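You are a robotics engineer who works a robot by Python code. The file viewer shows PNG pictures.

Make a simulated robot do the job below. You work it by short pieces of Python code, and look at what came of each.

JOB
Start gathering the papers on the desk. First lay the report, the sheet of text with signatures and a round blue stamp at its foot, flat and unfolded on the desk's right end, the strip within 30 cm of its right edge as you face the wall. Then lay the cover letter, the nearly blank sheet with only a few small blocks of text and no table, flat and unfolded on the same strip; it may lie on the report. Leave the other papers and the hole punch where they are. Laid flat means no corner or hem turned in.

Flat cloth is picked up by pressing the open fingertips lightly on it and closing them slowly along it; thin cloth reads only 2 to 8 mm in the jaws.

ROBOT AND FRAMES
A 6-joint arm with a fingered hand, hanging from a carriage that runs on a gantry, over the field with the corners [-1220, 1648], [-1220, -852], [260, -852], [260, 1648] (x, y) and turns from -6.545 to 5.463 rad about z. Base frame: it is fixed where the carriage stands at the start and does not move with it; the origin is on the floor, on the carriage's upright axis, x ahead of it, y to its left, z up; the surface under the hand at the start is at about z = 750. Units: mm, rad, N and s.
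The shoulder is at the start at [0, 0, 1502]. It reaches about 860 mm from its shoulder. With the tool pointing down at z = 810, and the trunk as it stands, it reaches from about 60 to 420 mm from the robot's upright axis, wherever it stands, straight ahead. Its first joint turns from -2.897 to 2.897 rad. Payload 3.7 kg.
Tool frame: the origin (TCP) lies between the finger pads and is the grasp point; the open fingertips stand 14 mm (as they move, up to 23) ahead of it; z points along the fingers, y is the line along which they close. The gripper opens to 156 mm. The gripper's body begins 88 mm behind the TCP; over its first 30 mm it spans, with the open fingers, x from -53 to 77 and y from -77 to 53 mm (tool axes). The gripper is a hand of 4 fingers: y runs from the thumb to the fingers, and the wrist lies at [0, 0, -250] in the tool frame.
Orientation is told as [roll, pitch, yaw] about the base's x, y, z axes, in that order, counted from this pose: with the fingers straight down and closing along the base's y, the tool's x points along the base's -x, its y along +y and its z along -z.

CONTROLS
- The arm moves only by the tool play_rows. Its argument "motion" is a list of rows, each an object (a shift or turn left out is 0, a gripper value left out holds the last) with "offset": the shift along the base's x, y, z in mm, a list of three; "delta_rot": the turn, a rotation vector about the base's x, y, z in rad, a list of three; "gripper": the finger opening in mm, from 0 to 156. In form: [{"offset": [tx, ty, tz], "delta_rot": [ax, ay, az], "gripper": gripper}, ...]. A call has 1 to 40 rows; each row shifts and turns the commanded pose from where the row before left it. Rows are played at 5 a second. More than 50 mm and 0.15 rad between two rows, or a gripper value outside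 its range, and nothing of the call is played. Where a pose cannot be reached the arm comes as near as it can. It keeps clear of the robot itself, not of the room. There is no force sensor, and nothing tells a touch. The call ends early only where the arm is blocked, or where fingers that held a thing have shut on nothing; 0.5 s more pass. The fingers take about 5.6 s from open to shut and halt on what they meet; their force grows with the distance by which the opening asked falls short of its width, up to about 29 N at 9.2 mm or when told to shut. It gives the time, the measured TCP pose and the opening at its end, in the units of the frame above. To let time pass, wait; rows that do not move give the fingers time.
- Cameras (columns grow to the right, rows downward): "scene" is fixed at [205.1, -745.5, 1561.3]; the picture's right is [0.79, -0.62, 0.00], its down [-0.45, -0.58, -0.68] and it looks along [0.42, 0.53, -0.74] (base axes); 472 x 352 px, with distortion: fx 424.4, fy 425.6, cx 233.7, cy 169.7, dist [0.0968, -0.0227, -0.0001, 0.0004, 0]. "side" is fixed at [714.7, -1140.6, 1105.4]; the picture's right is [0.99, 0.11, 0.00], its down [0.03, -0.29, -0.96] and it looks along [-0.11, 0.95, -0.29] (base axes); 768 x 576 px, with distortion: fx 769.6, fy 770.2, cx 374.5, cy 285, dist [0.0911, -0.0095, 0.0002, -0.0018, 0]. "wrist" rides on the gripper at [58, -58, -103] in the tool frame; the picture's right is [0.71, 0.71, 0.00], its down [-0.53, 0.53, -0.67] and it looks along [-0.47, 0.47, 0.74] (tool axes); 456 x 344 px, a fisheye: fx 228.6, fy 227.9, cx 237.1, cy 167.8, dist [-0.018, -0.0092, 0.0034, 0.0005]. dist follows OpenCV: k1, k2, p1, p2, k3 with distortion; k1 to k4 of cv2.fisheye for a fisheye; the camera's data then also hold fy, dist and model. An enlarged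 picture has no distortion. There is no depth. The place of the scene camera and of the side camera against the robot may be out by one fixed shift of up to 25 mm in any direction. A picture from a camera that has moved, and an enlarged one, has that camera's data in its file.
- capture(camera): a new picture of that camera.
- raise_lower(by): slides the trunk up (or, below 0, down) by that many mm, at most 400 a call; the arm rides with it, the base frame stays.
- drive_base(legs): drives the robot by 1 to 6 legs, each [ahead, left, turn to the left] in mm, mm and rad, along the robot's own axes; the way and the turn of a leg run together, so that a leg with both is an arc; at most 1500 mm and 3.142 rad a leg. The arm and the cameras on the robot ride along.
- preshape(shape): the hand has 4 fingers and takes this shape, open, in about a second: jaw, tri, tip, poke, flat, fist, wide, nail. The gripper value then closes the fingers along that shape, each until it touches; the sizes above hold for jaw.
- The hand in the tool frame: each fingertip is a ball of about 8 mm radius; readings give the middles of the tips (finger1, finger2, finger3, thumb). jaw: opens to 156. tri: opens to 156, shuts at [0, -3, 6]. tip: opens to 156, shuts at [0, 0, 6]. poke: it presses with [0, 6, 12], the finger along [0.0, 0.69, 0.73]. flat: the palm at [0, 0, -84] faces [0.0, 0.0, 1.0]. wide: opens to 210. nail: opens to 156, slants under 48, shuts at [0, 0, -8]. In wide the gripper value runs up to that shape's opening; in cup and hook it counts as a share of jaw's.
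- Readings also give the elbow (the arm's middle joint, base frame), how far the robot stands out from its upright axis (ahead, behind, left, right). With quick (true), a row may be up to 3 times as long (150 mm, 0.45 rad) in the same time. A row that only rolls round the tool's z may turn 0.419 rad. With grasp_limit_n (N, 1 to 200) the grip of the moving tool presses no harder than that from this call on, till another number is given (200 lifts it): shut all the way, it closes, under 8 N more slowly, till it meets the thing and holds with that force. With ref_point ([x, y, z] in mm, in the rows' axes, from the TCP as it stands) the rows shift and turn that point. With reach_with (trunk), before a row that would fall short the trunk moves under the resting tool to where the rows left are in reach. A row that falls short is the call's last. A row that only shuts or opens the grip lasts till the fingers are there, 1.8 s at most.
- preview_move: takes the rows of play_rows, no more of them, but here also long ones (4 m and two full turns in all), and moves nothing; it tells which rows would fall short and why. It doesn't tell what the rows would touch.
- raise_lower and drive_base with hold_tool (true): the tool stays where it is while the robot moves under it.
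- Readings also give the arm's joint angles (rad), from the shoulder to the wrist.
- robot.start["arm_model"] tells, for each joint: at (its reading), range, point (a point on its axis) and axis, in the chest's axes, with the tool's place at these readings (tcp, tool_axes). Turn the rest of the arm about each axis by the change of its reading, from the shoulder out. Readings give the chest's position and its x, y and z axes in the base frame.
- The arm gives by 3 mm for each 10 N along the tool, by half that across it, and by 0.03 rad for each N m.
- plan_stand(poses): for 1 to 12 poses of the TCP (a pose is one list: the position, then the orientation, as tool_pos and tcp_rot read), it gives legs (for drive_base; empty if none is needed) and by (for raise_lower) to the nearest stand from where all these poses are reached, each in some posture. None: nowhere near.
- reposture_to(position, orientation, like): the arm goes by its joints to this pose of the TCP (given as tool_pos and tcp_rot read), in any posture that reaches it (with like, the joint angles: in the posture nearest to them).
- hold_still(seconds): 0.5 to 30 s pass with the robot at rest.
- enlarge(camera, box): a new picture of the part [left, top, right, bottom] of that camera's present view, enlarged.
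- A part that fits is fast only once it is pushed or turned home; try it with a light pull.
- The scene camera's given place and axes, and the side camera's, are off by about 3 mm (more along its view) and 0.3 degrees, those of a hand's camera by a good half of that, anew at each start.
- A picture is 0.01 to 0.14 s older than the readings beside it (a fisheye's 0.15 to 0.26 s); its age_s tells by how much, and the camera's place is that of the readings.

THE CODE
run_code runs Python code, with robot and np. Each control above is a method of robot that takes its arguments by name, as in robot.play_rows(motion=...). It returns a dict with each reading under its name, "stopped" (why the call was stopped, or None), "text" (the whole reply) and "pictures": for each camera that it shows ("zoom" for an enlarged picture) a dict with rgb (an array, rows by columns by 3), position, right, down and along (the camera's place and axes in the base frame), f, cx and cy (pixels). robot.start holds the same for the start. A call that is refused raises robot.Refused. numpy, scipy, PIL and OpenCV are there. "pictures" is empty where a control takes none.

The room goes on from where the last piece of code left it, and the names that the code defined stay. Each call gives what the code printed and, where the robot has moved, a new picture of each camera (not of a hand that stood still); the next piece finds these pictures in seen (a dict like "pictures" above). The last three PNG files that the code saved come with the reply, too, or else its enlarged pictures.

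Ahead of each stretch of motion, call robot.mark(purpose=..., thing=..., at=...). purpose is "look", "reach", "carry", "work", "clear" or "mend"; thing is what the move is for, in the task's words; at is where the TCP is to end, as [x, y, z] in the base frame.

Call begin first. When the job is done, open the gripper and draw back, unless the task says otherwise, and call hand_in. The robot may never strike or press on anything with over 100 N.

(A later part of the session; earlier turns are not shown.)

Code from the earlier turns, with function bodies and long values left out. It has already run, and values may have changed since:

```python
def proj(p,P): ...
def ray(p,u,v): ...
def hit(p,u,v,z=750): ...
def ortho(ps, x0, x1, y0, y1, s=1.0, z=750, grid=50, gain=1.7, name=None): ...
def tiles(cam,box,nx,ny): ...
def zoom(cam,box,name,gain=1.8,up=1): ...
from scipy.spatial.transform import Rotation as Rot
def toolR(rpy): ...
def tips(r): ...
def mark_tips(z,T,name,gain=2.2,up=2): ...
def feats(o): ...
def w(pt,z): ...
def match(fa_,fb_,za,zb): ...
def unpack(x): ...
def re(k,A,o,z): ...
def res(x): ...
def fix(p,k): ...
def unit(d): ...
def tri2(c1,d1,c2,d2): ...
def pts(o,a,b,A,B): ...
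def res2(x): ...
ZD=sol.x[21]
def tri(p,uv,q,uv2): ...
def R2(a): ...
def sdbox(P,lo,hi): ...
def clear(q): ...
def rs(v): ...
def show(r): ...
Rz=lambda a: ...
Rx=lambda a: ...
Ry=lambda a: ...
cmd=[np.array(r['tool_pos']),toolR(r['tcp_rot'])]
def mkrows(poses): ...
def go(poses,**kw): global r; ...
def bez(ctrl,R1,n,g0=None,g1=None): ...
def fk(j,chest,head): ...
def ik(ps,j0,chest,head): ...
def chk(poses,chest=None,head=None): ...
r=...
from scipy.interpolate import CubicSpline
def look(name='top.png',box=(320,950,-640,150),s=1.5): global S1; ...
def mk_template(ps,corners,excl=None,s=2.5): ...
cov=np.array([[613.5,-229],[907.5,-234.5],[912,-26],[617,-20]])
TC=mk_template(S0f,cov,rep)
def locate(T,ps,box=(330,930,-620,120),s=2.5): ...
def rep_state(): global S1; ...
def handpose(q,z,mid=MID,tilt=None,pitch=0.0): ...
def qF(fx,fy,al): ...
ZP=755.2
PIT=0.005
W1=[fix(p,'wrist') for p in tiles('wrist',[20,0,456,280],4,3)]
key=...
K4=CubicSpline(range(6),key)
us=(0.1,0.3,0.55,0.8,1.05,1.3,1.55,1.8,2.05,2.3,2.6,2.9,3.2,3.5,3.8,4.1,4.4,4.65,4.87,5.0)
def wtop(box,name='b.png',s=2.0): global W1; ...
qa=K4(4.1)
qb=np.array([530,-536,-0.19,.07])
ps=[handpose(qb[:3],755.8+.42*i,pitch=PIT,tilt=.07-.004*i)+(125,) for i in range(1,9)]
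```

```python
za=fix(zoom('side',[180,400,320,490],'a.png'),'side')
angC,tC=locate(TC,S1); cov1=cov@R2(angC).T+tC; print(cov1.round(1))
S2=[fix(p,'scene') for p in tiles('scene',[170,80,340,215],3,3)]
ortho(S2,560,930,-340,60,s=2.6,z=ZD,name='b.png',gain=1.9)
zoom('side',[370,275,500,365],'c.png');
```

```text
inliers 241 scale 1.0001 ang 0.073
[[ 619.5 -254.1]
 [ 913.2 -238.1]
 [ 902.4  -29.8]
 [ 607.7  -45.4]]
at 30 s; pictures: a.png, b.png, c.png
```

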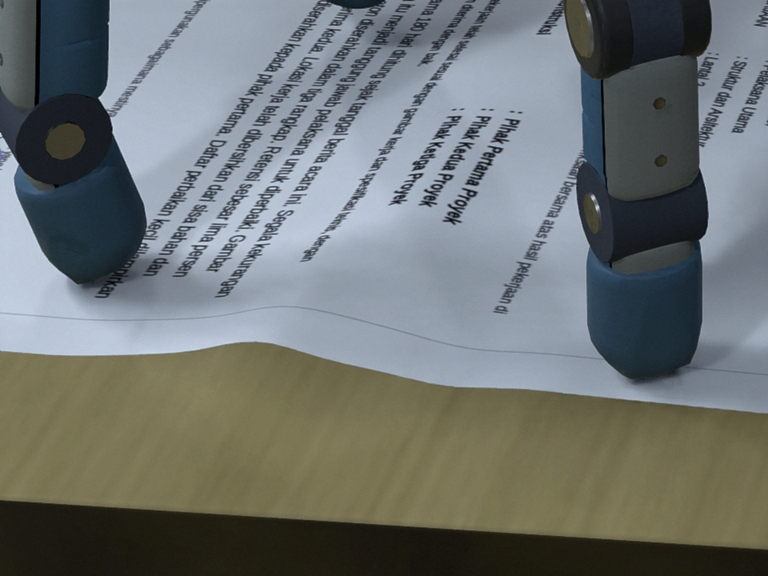

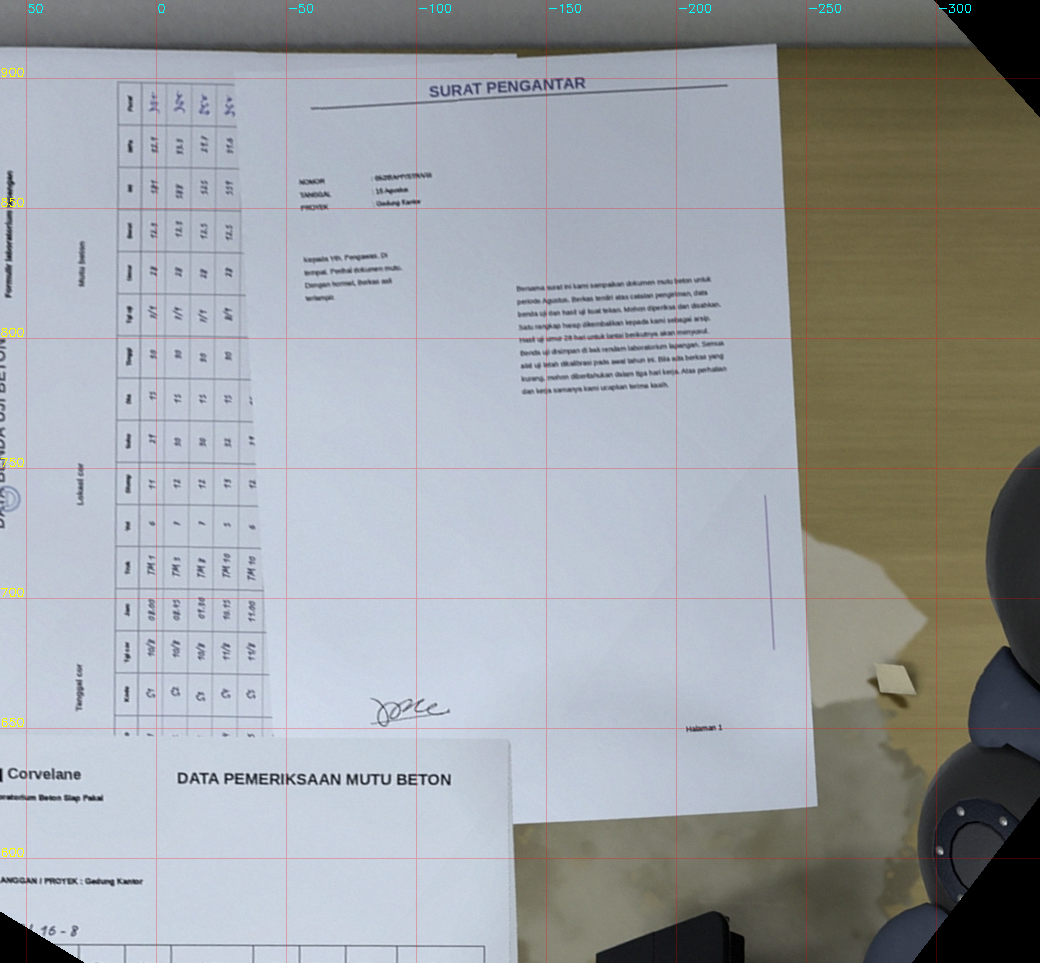

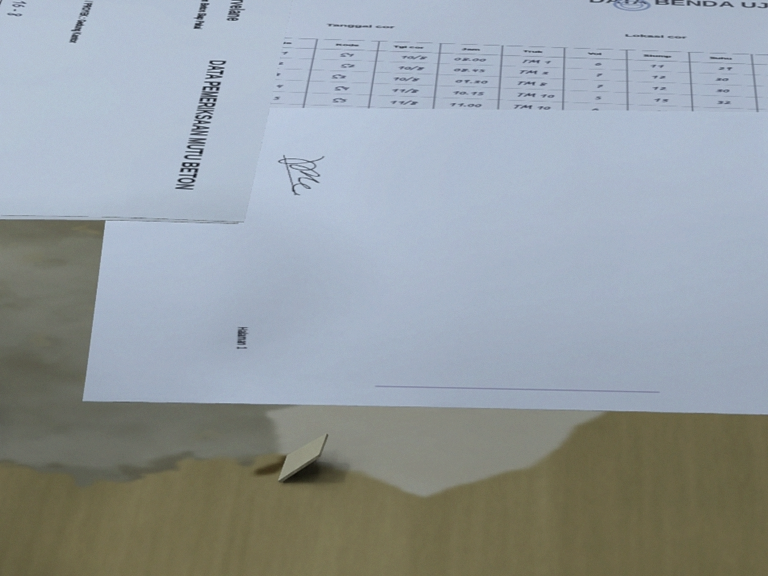

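```python
MID2=np.array([34.7,-34.9,7.0]); qc0=np.array([722,-191.5,-0.896])
pA,RA=handpose(qc0,766+70,MID2,pitch=PIT)
lift=[(cmd[0]+[1,0,3],cmd[1]),(cmd[0]+[6,0,8],cmd[1])]
lift=[(cmd[0]+[1.5,0,3],Rot.from_rotvec([-.012,0,0]).as_matrix()@cmd[1]),(cmd[0]+[7,0,9],Rot.from_rotvec([-.03,0,0]).as_matrix()@cmd[1])]
sv=[c_.copy() for c_ in cmd]; cmd[0],cmd[1]=lift[-1]
tr=bez([[690,-480,800],[735,-320,845],pA],RA,17)[1:]; cmd[0],cmd[1]=sv
chk(lift+tr); print(robot.preview_move(motion=mkrows(lift+tr))['text'])
cc=cov1.mean(0); a_c=np.arctan2(*(cov1[1]-cov1[0])[::-1]); print(cc,a_c)
ce=np.array([756,-450.]); da=-a_c-0.01
qc1=np.r_[ce+R2(da)@(qc0[:2]-cc),qc0[2]+da]; print(qc1)
chk([handpose(qc0+(qc1-qc0)*u,756,MID2,pitch=PIT) for u in np.linspace(0,1,7)]+[handpose(qc1,775,MID2,tilt=0.03)],chest=[249.7,-357.8,1211.5])
```

```text
0 [ 539. -495.  771.] [ 1.34  0.09  0.    1.89  0.06 -1.99 -2.67] 0.0 
1 [ 545. -495.  777.] [ 1.33  0.1   0.    1.9   0.02 -2.01 -2.62] 0.0 
2 [ 561. -492.  780.] [ 1.31  0.14  0.    1.86  0.03 -2.   -2.58] 0.0 
3 [ 579. -488.  783.] [ 1.28  0.19  0.    1.81  0.04 -2.   -2.53] 0.0 
4 [ 600. -480.  788.] [ 1.24  0.24  0.    1.76  0.06 -2.   -2.46] 0.0 
5 [ 623. -468.  794.] [ 1.19  0.29  0.    1.7   0.07 -1.99 -2.38] 0.0 
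6 [ 647. -450.  801.] [ 1.13  0.35  0.    1.65  0.09 -1.98 -2.28] 0.0 
7 [ 669. -426.  808.] [ 1.07  0.4   0.    1.6   0.11 -1.97 -2.17] 0.0 
8 [ 689. -398.  816.] [ 0.99  0.44  0.    1.55  0.12 -1.97 -2.06] 0.0 
9 [ 706. -365.  824.] [ 0.92  0.49  0.    1.5   0.14 -1.95 -1.93] 0.0 
10 [ 720. -330.  831.] [ 0.84  0.53  0.    1.45  0.15 -1.94 -1.8 ] 0.0 
11 [ 732. -294.  837.] [ 0.77  0.57  0.    1.4   0.16 -1.91 -1.68] 0.0 
12 [ 741. -259.  841.] [ 0.7   0.61  0.    1.34  0.16 -1.89 -1.57] 0.0 
13 [ 748. -228.  845.] [ 0.64  0.65  0.    1.28  0.17 -1.85 -1.47] 0.0 
14 [ 753. -201.  847.] [ 0.59  0.69  0.    1.22  0.18 -1.82 -1.38] 0.0 
15 [ 757. -180.  848.] [ 0.55  0.72  0.    1.16  0.19 -1.79 -1.33] 0.0 
16 [ 759. -166.  848.] [ 0.53  0.74  0.    1.12  0.2  -1.76 -1.29] 0.0 
17 [ 760. -161.  848.] [ 0.52  0.75  0.    1.1   0.2  -1.75 -1.28] 0.0 
every row is in reach
fingertips at the last pose, as now bent (base frame): [[692.0, -153.0, 836.0], [768.0, -91.0, 847.0], [828.0, -169.0, 847.0], [752.0, -230.0, 836.0]]
[ 760.69926785 -141.84633531] 0.05465023706164116
[ 714.17369328 -497.04975893   -0.96065024]
0 [ 760. -161.  768.] [ 0.51  0.75  0.    1.07  0.25 -1.72 -1.32] 0.0 
1 [ 759. -213.  768.] [ 0.61  0.69  0.    1.19  0.22 -1.78 -1.37] 0.0 
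2 [ 758. -264.  768.] [ 0.71  0.65  0.    1.27  0.22 -1.82 -1.46] 0.0 
3 [ 757. -315.  768.] [ 0.81  0.62  0.    1.31  0.23 -1.85 -1.56] 0.0 
4 [ 756. -367.  768.] [ 0.91  0.62  0.    1.31  0.25 -1.86 -1.67] 0.0 
5 [ 755. -418.  768.] [ 1.01  0.64  0.    1.28  0.28 -1.85 -1.79] 0.0 
6 [ 754. -469.  768.] [ 1.11  0.67  0.    1.22  0.33 -1.83 -1.92] 0.0 
7 [ 754. -469.  783.] [ 1.11  0.72  0.    1.19  0.07 -1.89 -1.68] 0.0
at 30 s; pictures: scene, wrist, side
```

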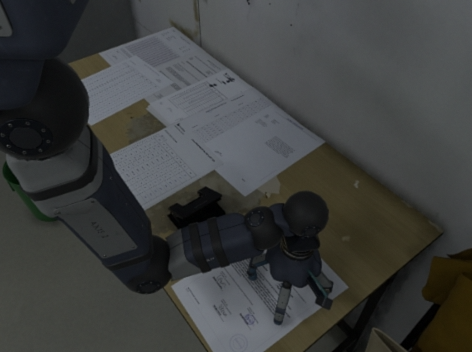

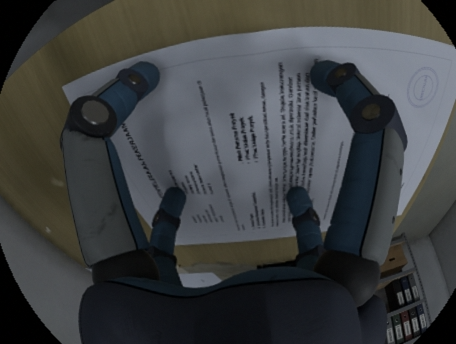

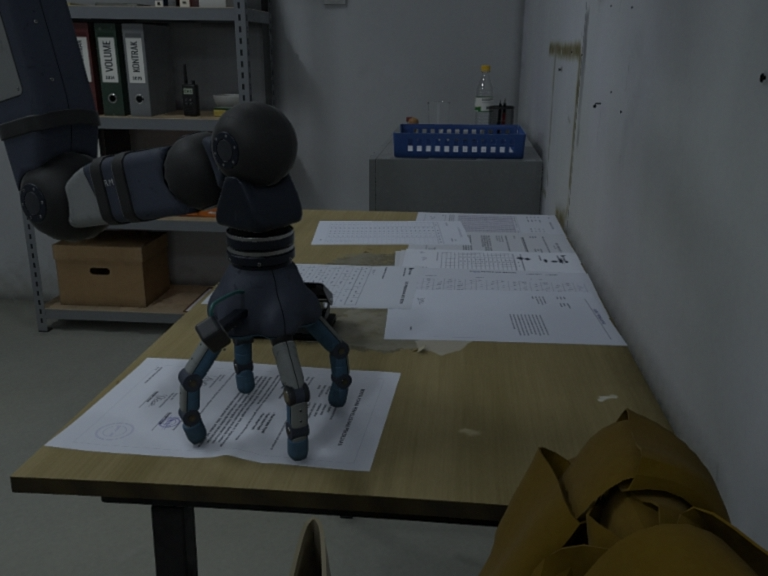

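```python
pA,RA=handpose(qc0,766+80,MID2,pitch=PIT)
sv=[c_.copy() for c_ in cmd]; cmd[0],cmd[1]=lift[-1]
tr=bez([[690,-480,797],[735,-320,845],pA],RA,17)[1:]; cmd[0],cmd[1]=sv
robot.mark(purpose='reach',thing='the cover letter',at=[760,-161,768])
go(lift+tr)
if r['stopped'] is None:
    r=robot.raise_lower(by=-80); show(r); cmd[0]=cmd[0]+[0,0,-80]; print(cmd[0])
ang,t_=rep_state(); ortho(S1,320,950,-640,150,s=1.5,z=ZD,name='top.png')
zoom('side',[30,300,430,520],'a.png'); wtop((560,930,-380,0));
```

```text
{'stopped': None, 'clock': 34.3, 'tool_pos': [759.3, -161.3, 857.8], 'tcp_rot': [0.079, -0.074, -0.112], 'gripper_width': 125.1, 'fingertips': [[69.7, 0.4, 6.9], [-0.8, 71.3, 7.3], [-70.2, 0.0, 5.9], [-0.4, -69.9, 7.2]], 'joint angles': [0.524, 0.752, 0.0, 1.138, 0.168, -1.789, -1.248], 'robot x, y, heading': [247.0, -358.6, 0.897], 'chest position': [249.6, -357.9, 1281.5]}
[[ 690.8 -152.7  845.8]
 [ 768.2  -90.2  856.2]
 [ 829.4 -168.7  857.1]
 [ 752.9 -230.1  845.2]]
cmd [ 759.5 -161.4  858.4] err [-0.2  0.1 -0.6] [-0.0024  0.0004  0.0017] wall 3.4
{'stopped': None, 'clock': 35.8, 'tool_pos': [760.2, -161.4, 779.4], 'tcp_rot': [0.082, -0.076, -0.113], 'gripper_width': 125.1, 'fingertips': [[69.7, 0.4, 6.9], [-0.8, 71.3, 7.3], [-70.2, 0.0, 5.9], [-0.4, -69.9, 7.2]], 'joint angles': [0.524, 0.752, 0.0, 1.141, 0.169, -1.791, -1.251], 'robot x, y, heading': [247.0, -358.6, 0.897], 'chest position': [250.6, -358.4, 1200.6]}
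[[ 691.8 -152.7  767.3]
 [ 769.2  -90.3  778. ]
 [ 830.2 -168.9  778.9]
 [ 753.8 -230.2  766.6]]
[ 759.54643945 -161.35747275  778.36094396]
inliers 659 scale 0.9977 ang -0.065
corners [[346.2, -549.9], [640.9, -564.1], [651.5, -354.3], [355.7, -341.6]]
tips on sheet (start coords) [[707.1, 232.4], [774.0, 159.0]]
at 36 s; pictures: scene, wrist, side, top.png, a.png, b.png
```

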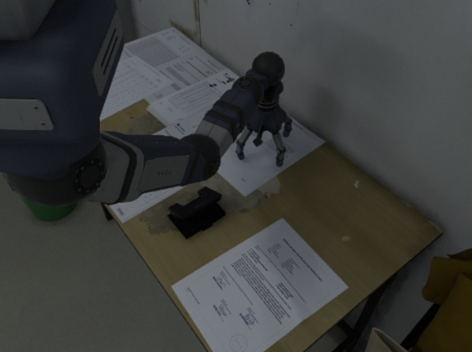

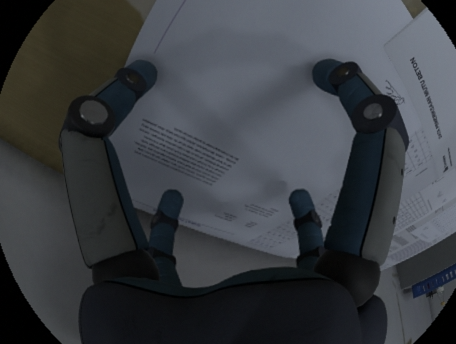

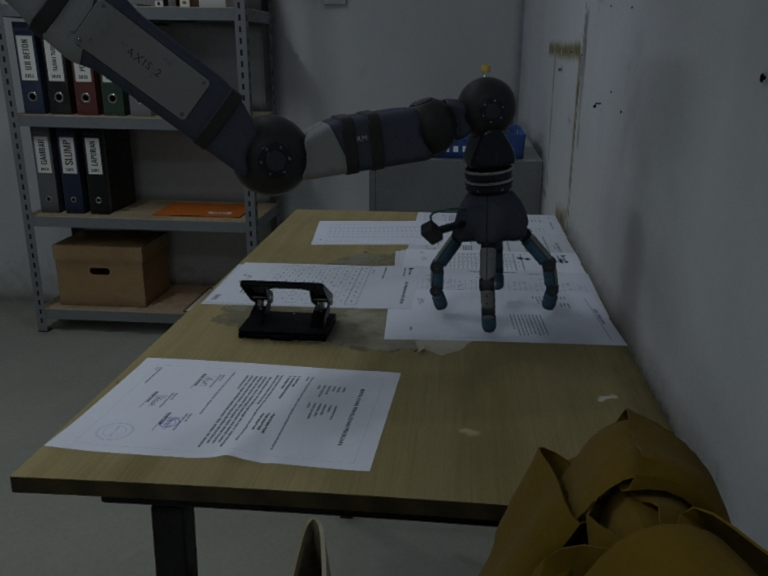

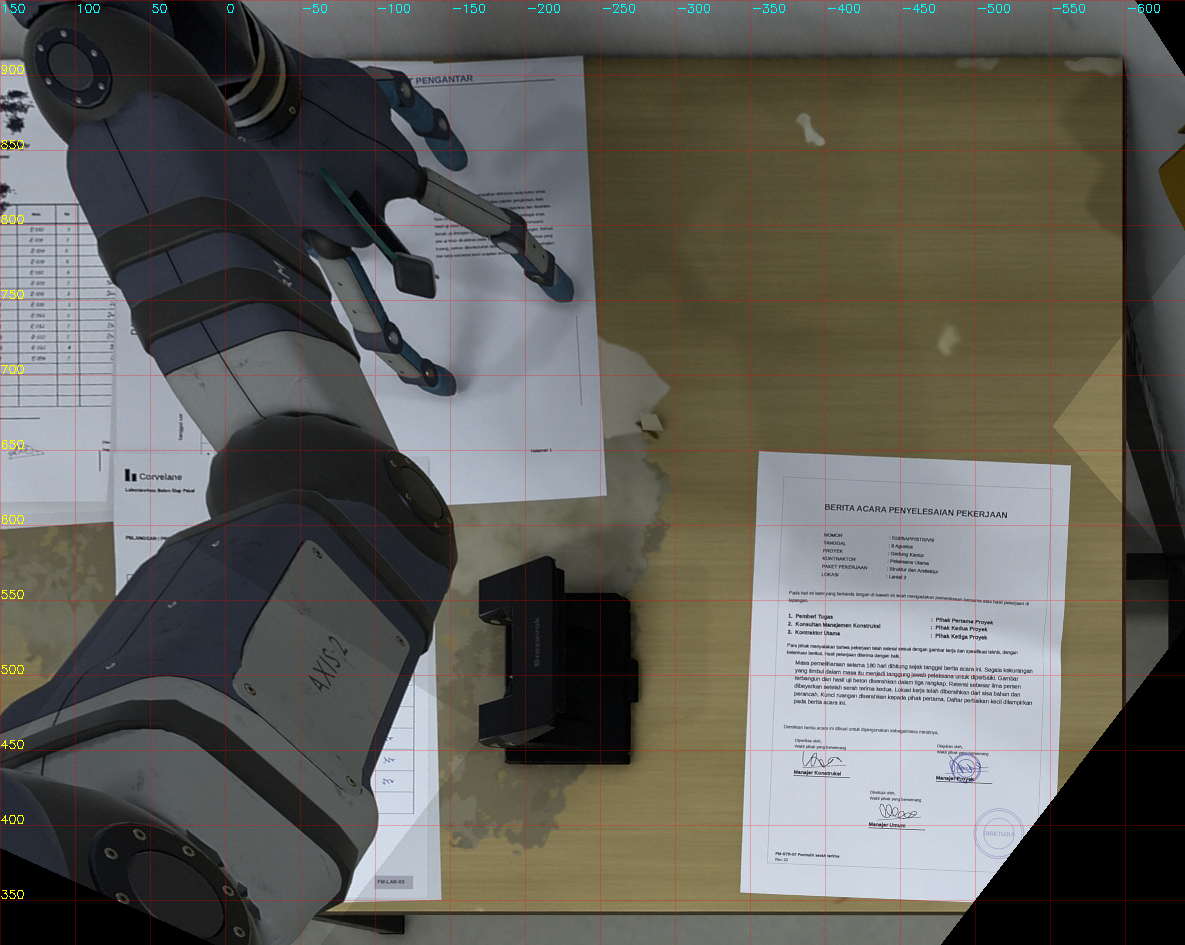

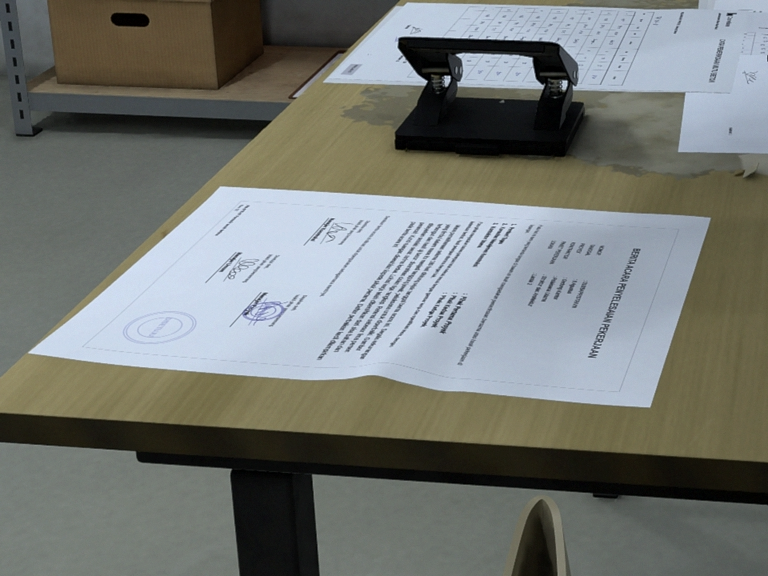

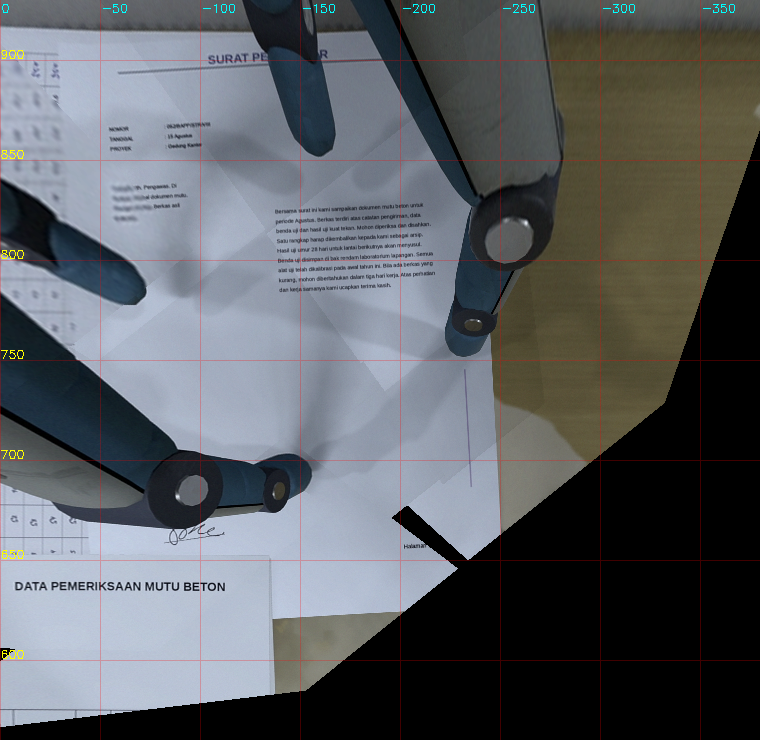

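```python
ZC=754.8; PC=0.002
go([handpose(qc0,z,MID2,pitch=PC) for z in (763,759.5,756.5,ZC)],grasp_limit_n=5)
robot.mark(purpose='carry',thing='the cover letter',at=[754,-469,767])
qc_a=qc0+[-7,-8,-0.01]
go([handpose(qc0+(qc_a-qc0)*u,ZC,MID2,pitch=PC)+(117,) for u in (.2,.5,.8,1)])
zoom('side',[350,260,550,380],'a.png'); wtop((560,930,-380,0)); zoom('scene',[190,110,340,222],'c.png',up=2);
```

```text
{'stopped': None, 'clock': 37.0, 'tool_pos': [761.6, -161.3, 770.1], 'tcp_rot': [0.076, -0.067, -0.113], 'gripper_width': 125.4, 'fingertips': [[70.3, -0.9, 6.7], [-0.8, 71.3, 7.3], [-70.2, 0.0, 5.9], [0.0, -70.1, 5.6]], 'joint angles': [0.522, 0.757, 0.0, 1.094, 0.194, -1.761, -1.272], 'robot x, y, heading': [246.9, -358.6, 0.897], 'chest position': [250.9, -358.4, 1200.8]}
[[ 692.3 -153.8  758.7]
 [ 770.6  -90.2  768.3]
 [ 831.6 -168.8  768.9]
 [ 754.5 -230.4  759.2]]
cmd [ 759.5 -161.3  767.2] err [2.1 0.  2.9] [-0.0023  0.0096  0.0005] wall 3.7
{'stopped': None, 'clock': 38.3, 'tool_pos': [754.2, -170.5, 769.2], 'tcp_rot': [0.078, -0.068, -0.125], 'gripper_width': 105.3, 'fingertips': [[60.3, 1.9, 5.4], [1.0, 58.9, 7.0], [-57.8, -0.2, 7.5], [-0.3, -60.0, 5.8]], 'joint angles': [0.534, 0.724, 0.0, 1.161, 0.166, -1.792, -1.244], 'robot x, y, heading': [247.0, -358.6, 0.897], 'chest position': [250.8, -358.3, 1200.6]}
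[[ 695.2 -160.7  759.9]
 [ 760.8 -111.6  766.7]
 [ 812.  -177.4  765.7]
 [ 747.8 -229.5  758.8]]
cmd [ 752.8 -169.7  767.2] err [ 1.4 -0.8  2. ] [-0.0003  0.0084 -0.0014] wall 8.9
at 38 s; pictures: scene, wrist, side, a.png, b.png, c.png
```

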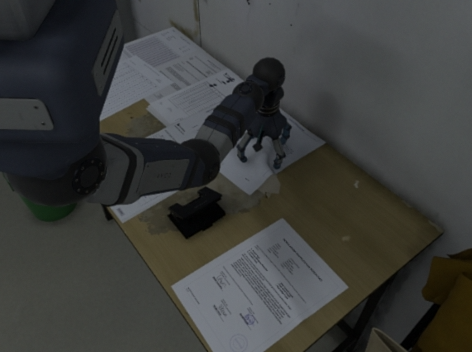

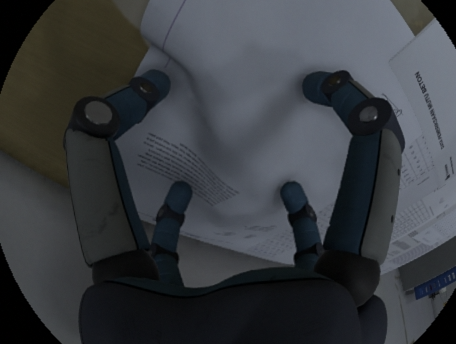

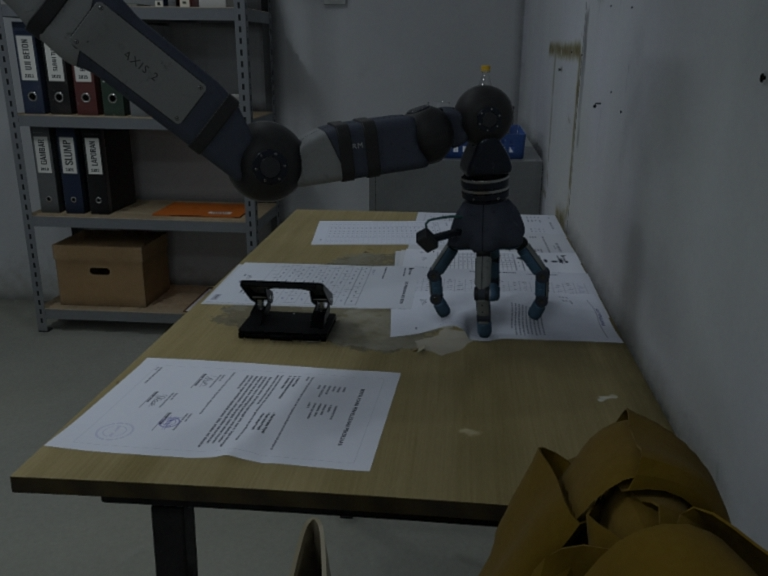

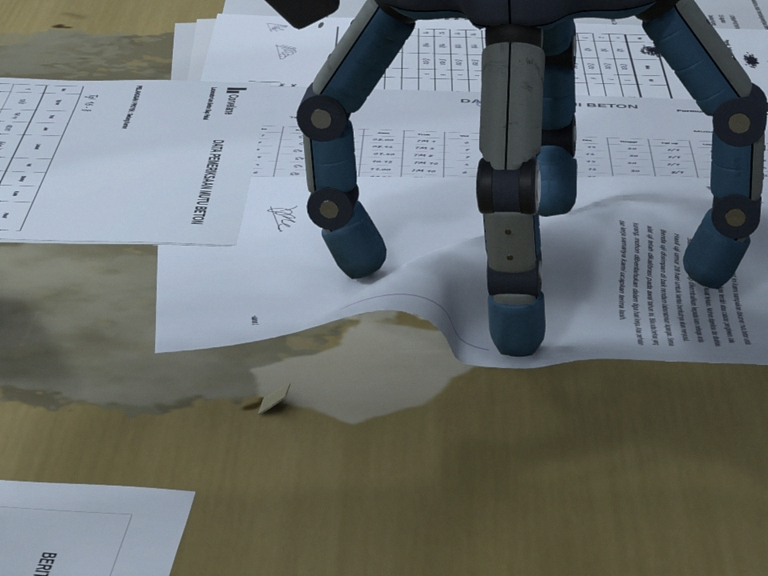

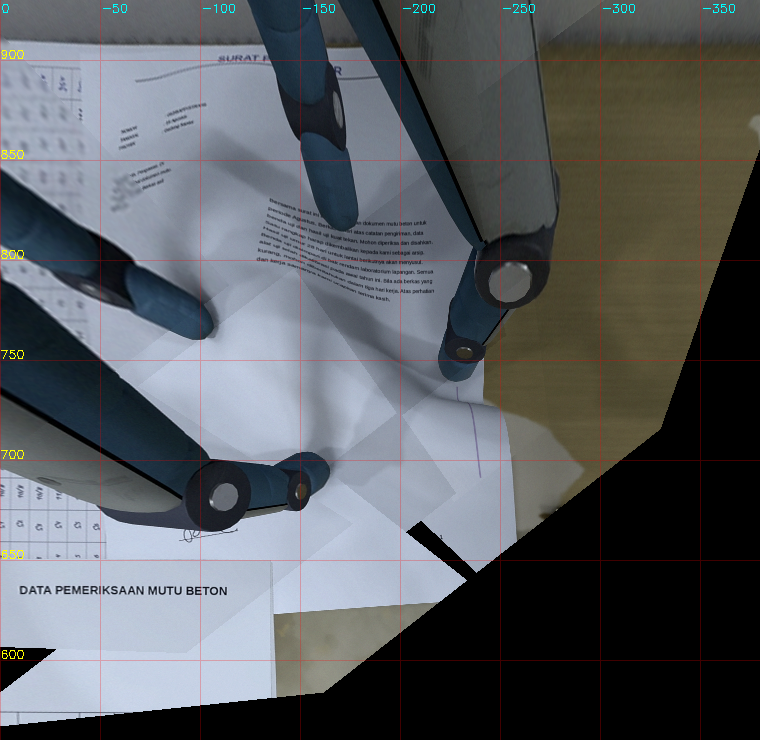

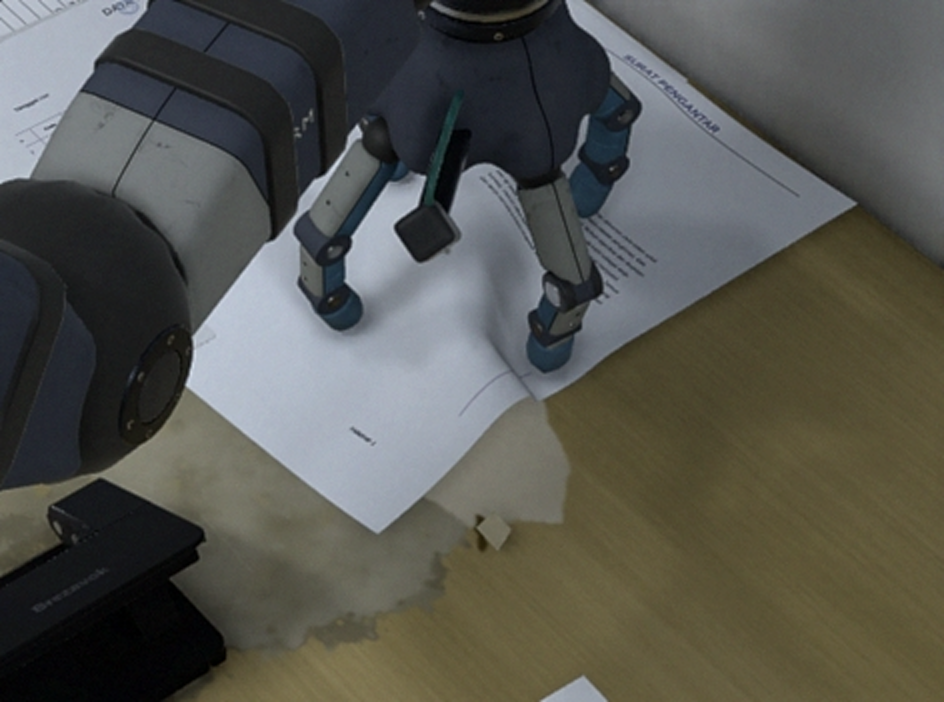

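```python
A_=fix(robot.enlarge(camera='side',box=[350,260,550,380])['pictures']['zoom'],'side'); C_=fix(robot.enlarge(camera='scene',box=[190,110,340,222])['pictures']['zoom'],'scene')
print('corner',tri(A_,(155,352.5),C_,(379/2-.25,533/2-.25)),'report TL',tri(A_,(195,491),C_,(584/2-.25,676/2-.25)))
def hity(p,u,v,y):
    d=ray(p,u,v); return p['position']+d*(y-p['position'][1])/d[1]
for uv,y in (((155,352.5),-258),((220,346),-255),((280,335),-252),((340,318),-249),((385,310),-247),((430,322),-245),((460,360),-244)): print(hity(A_,*uv,y).round(1))
zoom('side',[370,290,500,385],'a.png'); zoom('wrist',[120,0,340,110],'b.png',up=2);
```

```text
corner (array([ 628.8, -261.7,  760.6]), -0.3) report TL (array([ 649.2, -356.6,  754.9]), 0.2)
[ 628.4 -258.   759.1]
[ 648.9 -255.   761.1]
[ 667.8 -252.   764.5]
[ 686.6 -249.   770. ]
[ 700.8 -247.   772.6]
[ 715.2 -245.   768.4]
[ 725.2 -244.   755.5]
at 38 s; pictures: a.png, b.png
```

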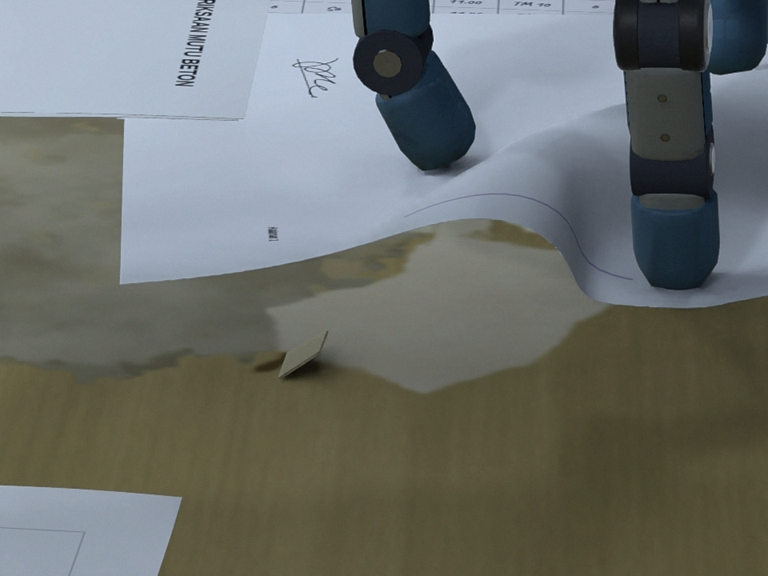

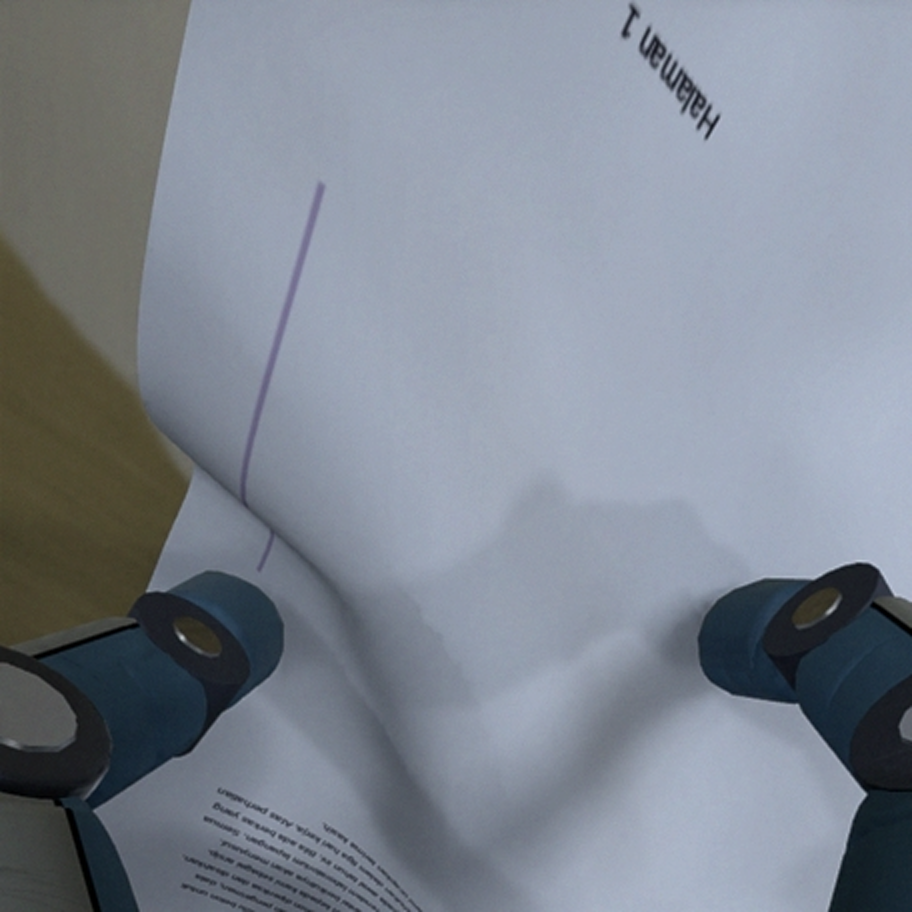

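```python
qc_b=qc_a+[-2,-76,-0.015]
def ease(n): u=np.arange(1,n+1)/n; return u*u*(3-2*u)*.6+u*.4
ZC=755.4
go([handpose(qc_a+(qc_b-qc_a)*u,ZC,MID2,pitch=PC) for u in ease(8)])
A_=fix(zoom('side',[350,285,550,415],'a.png'),'side'); C_=fix(zoom('scene',[210,130,360,242],'c.png',up=2),'scene'); zoom('side',[190,200,650,400],'b.png');
```

```text
{'stopped': None, 'clock': 40.4, 'tool_pos': [752.7, -246.3, 769.1], 'tcp_rot': [0.078, -0.067, -0.135], 'gripper_width': 92.1, 'fingertips': [[54.7, 1.8, 5.6], [-0.1, 54.7, 6.8], [-54.1, 0.3, 6.3], [0.3, -52.6, 6.3]], 'joint angles': [0.679, 0.649, 0.0, 1.302, 0.171, -1.866, -1.379], 'robot x, y, heading': [247.0, -358.6, 0.897], 'chest position': [250.7, -358.2, 1200.6]}
[[ 699.3 -236.8  760. ]
 [ 760.4 -191.8  766.6]
 [ 806.7 -252.8  766.5]
 [ 746.1 -297.8  758.7]]
cmd [ 751.3 -246.3  767.8] err [ 1.4 -0.   1.3] [-0.0001  0.0094  0.0036] wall 16.8
at 41 s; pictures: scene, wrist, side, a.png, c.png, b.png
```

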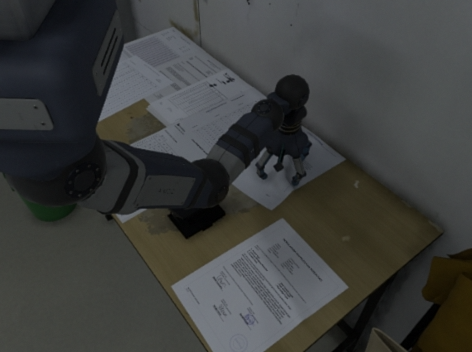

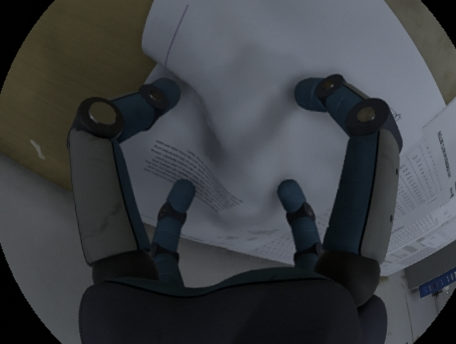

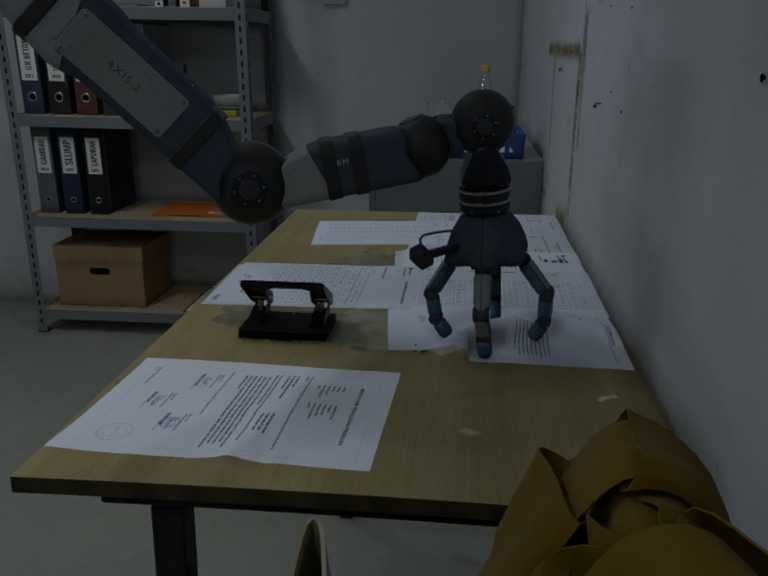

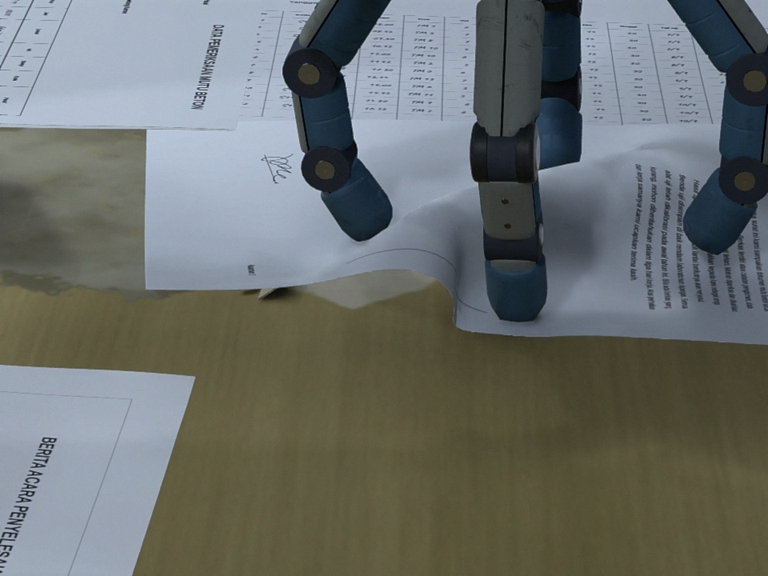

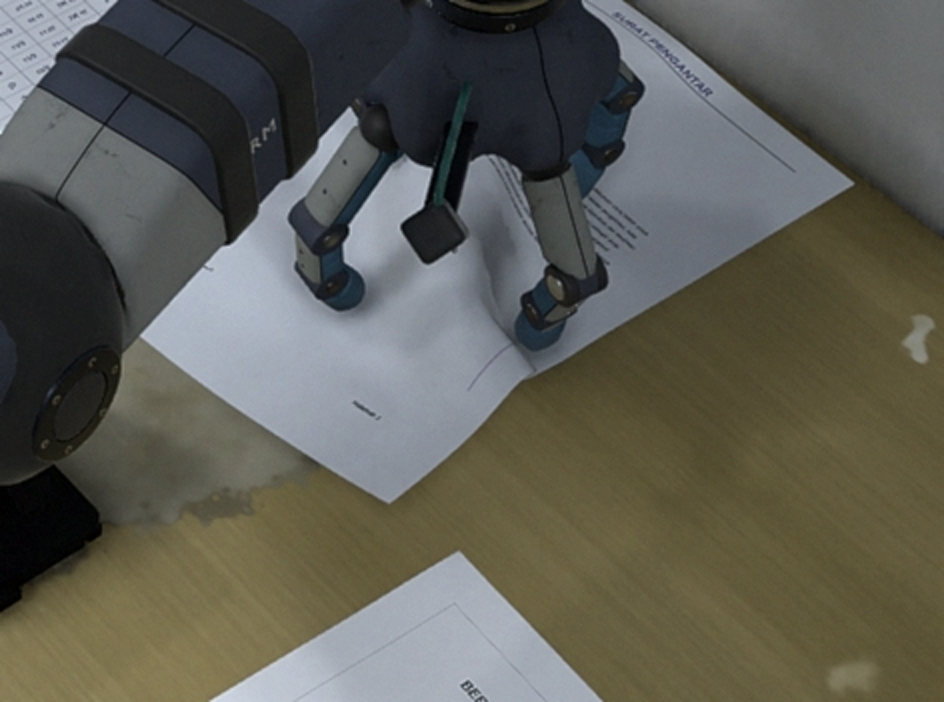

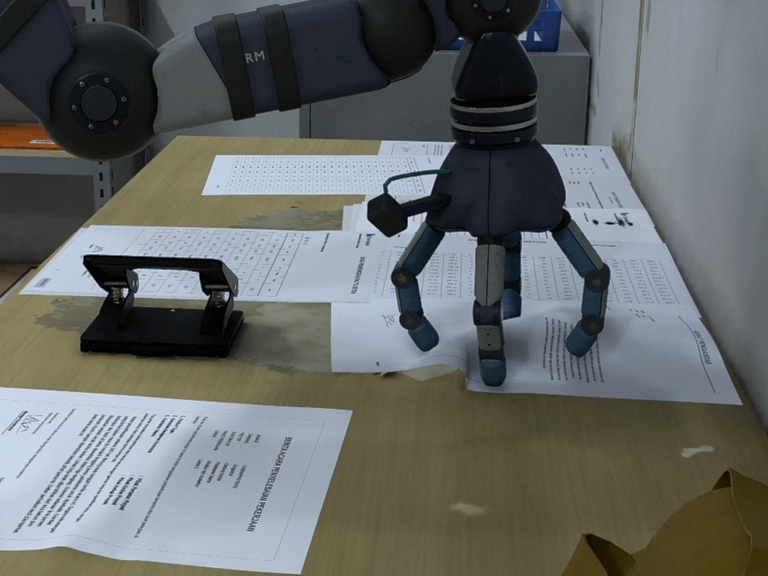

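```python
qc_c=qc_b+[-1,-130,-0.025]
go([handpose(qc_b+(qc_c-qc_b)*u,ZC-0.2,MID2,pitch=PC) for u in ease(10)],grasp_limit_n=3)
ang,t_=rep_state(); ortho(S1,320,950,-640,150,s=1.5,z=ZD,name='top.png')
zoom('side',[330,300,690,480],'a.png'); wtop((540,930,-620,-200));
```

```text
{'stopped': None, 'clock': 43.5, 'tool_pos': [751.4, -376.5, 769.1], 'tcp_rot': [0.076, -0.071, -0.163], 'gripper_width': 81.3, 'fingertips': [[48.8, 0.9, 6.7], [0.1, 51.2, 6.1], [-48.9, -0.3, 6.0], [0.2, -47.9, 5.6]], 'joint angles': [0.941, 0.62, 0.0, 1.36, 0.202, -1.906, -1.641], 'robot x, y, heading': [247.0, -358.6, 0.897], 'chest position': [250.8, -358.3, 1200.6]}
[[ 704.1 -367.3  759. ]
 [ 759.8 -325.7  766.9]
 [ 800.  -384.3  766.6]
 [ 744.2 -423.3  759.9]]
cmd [ 751.  -377.2  767.6] err [0.4 0.7 1.5] [-0.0024  0.0058  0.0005] wall 12.5
inliers 629 scale 0.9974 ang -0.065
corners [[346.2, -549.9], [640.9, -564.1], [651.5, -354.4], [355.7, -341.6]]
tips on sheet (start coords) [[733.3, 19.0], [776.9, -34.3]]
at 44 s; pictures: scene, wrist, side, top.png, a.png, b.png
```

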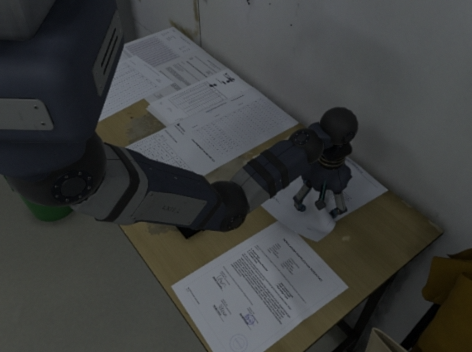

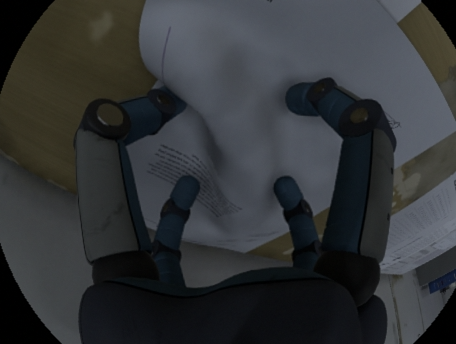

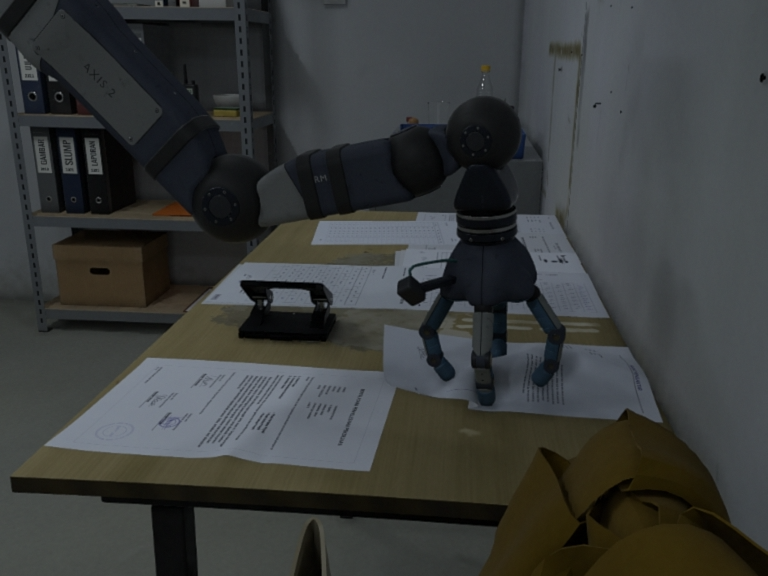

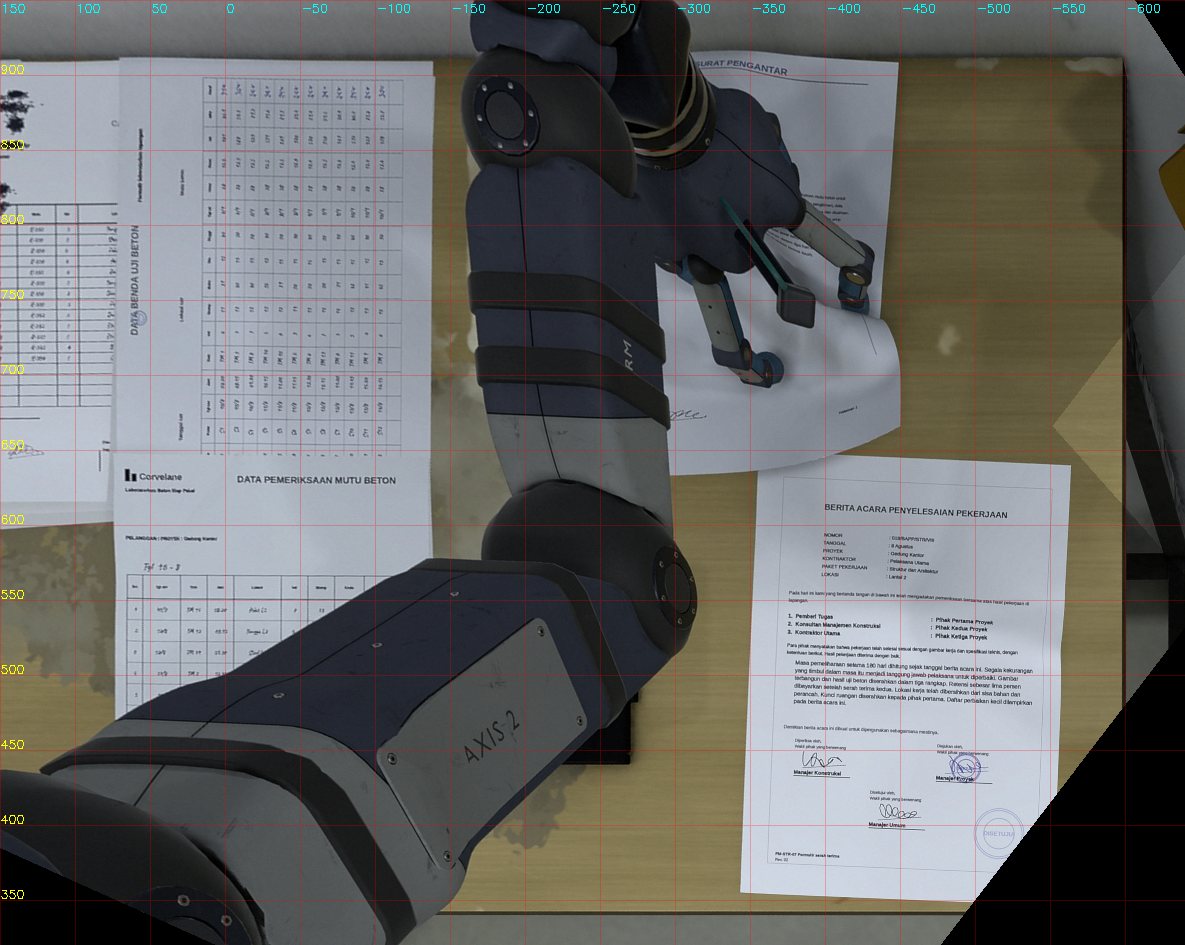

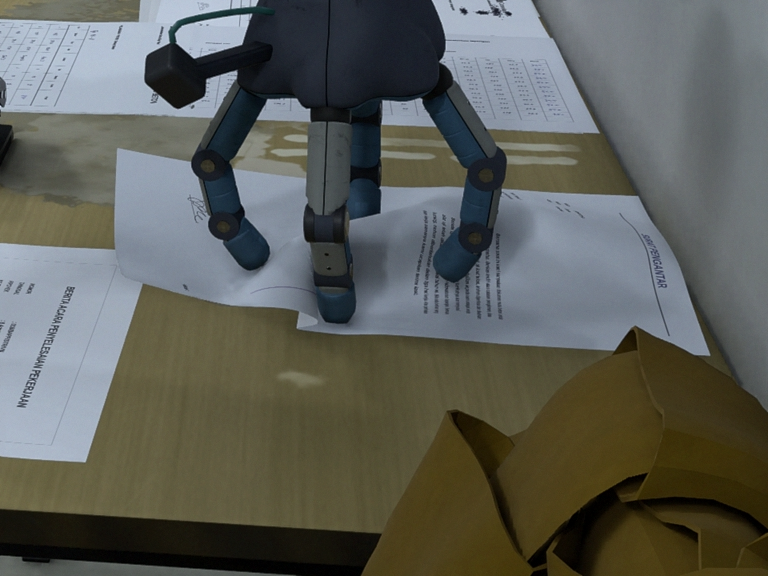

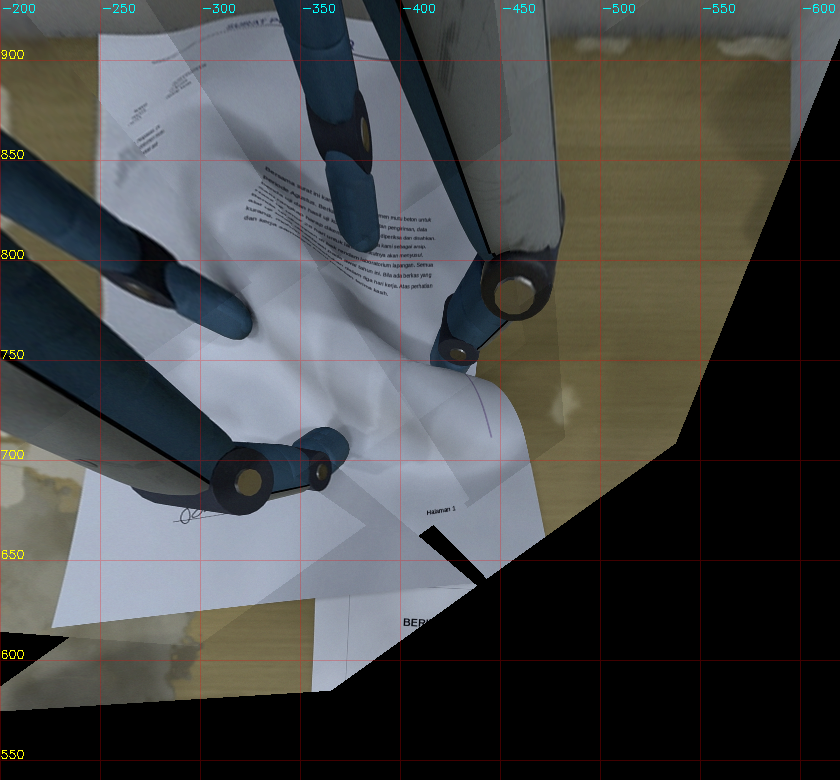

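```python
qc_d=np.array([704,-495,-0.965])
go([handpose(qc_c+(qc_d-qc_c)*u,ZC+0.3*u,MID2,pitch=PC)+(142,) for u in ease(7)])
ang,t_=rep_state(); ortho(S1,320,950,-640,150,s=1.5,z=ZD,name='top.png')
zoom('side',[330,310,690,490],'a.png'); wtop((540,930,-640,-220));
```

```text
{'stopped': None, 'clock': 45.6, 'tool_pos': [744.9, -466.7, 770.5], 'tcp_rot': [0.074, -0.072, -0.187], 'gripper_width': 141.7, 'fingertips': [[77.9, -0.7, 6.4], [0.5, 79.0, 6.4], [-79.0, -0.6, 6.3], [-0.7, -79.7, 6.2]], 'joint angles': [1.119, 0.644, 0.0, 1.316, 0.239, -1.901, -1.833], 'robot x, y, heading': [247.0, -358.6, 0.897], 'chest position': [250.9, -358.2, 1200.7]}
[[ 669.  -452.6  758.5]
 [ 759.2 -388.7  769.9]
 [ 822.7 -481.6  769.9]
 [ 731.7 -544.6  758.5]]
cmd [ 743.5 -467.5  768.1] err [1.4 0.8 2.4] [-0.0045  0.0052 -0.0047] wall 6.7
inliers 581 scale 0.9997 ang -0.206
corners [[333.5, -540.8], [623.3, -596.1], [663.2, -390.0], [372.1, -335.9]]
tips on sheet (start coords) [[698.4, -31.6], [778.6, -109.0]]
at 46 s; pictures: scene, wrist, side, top.png, a.png, b.png
```

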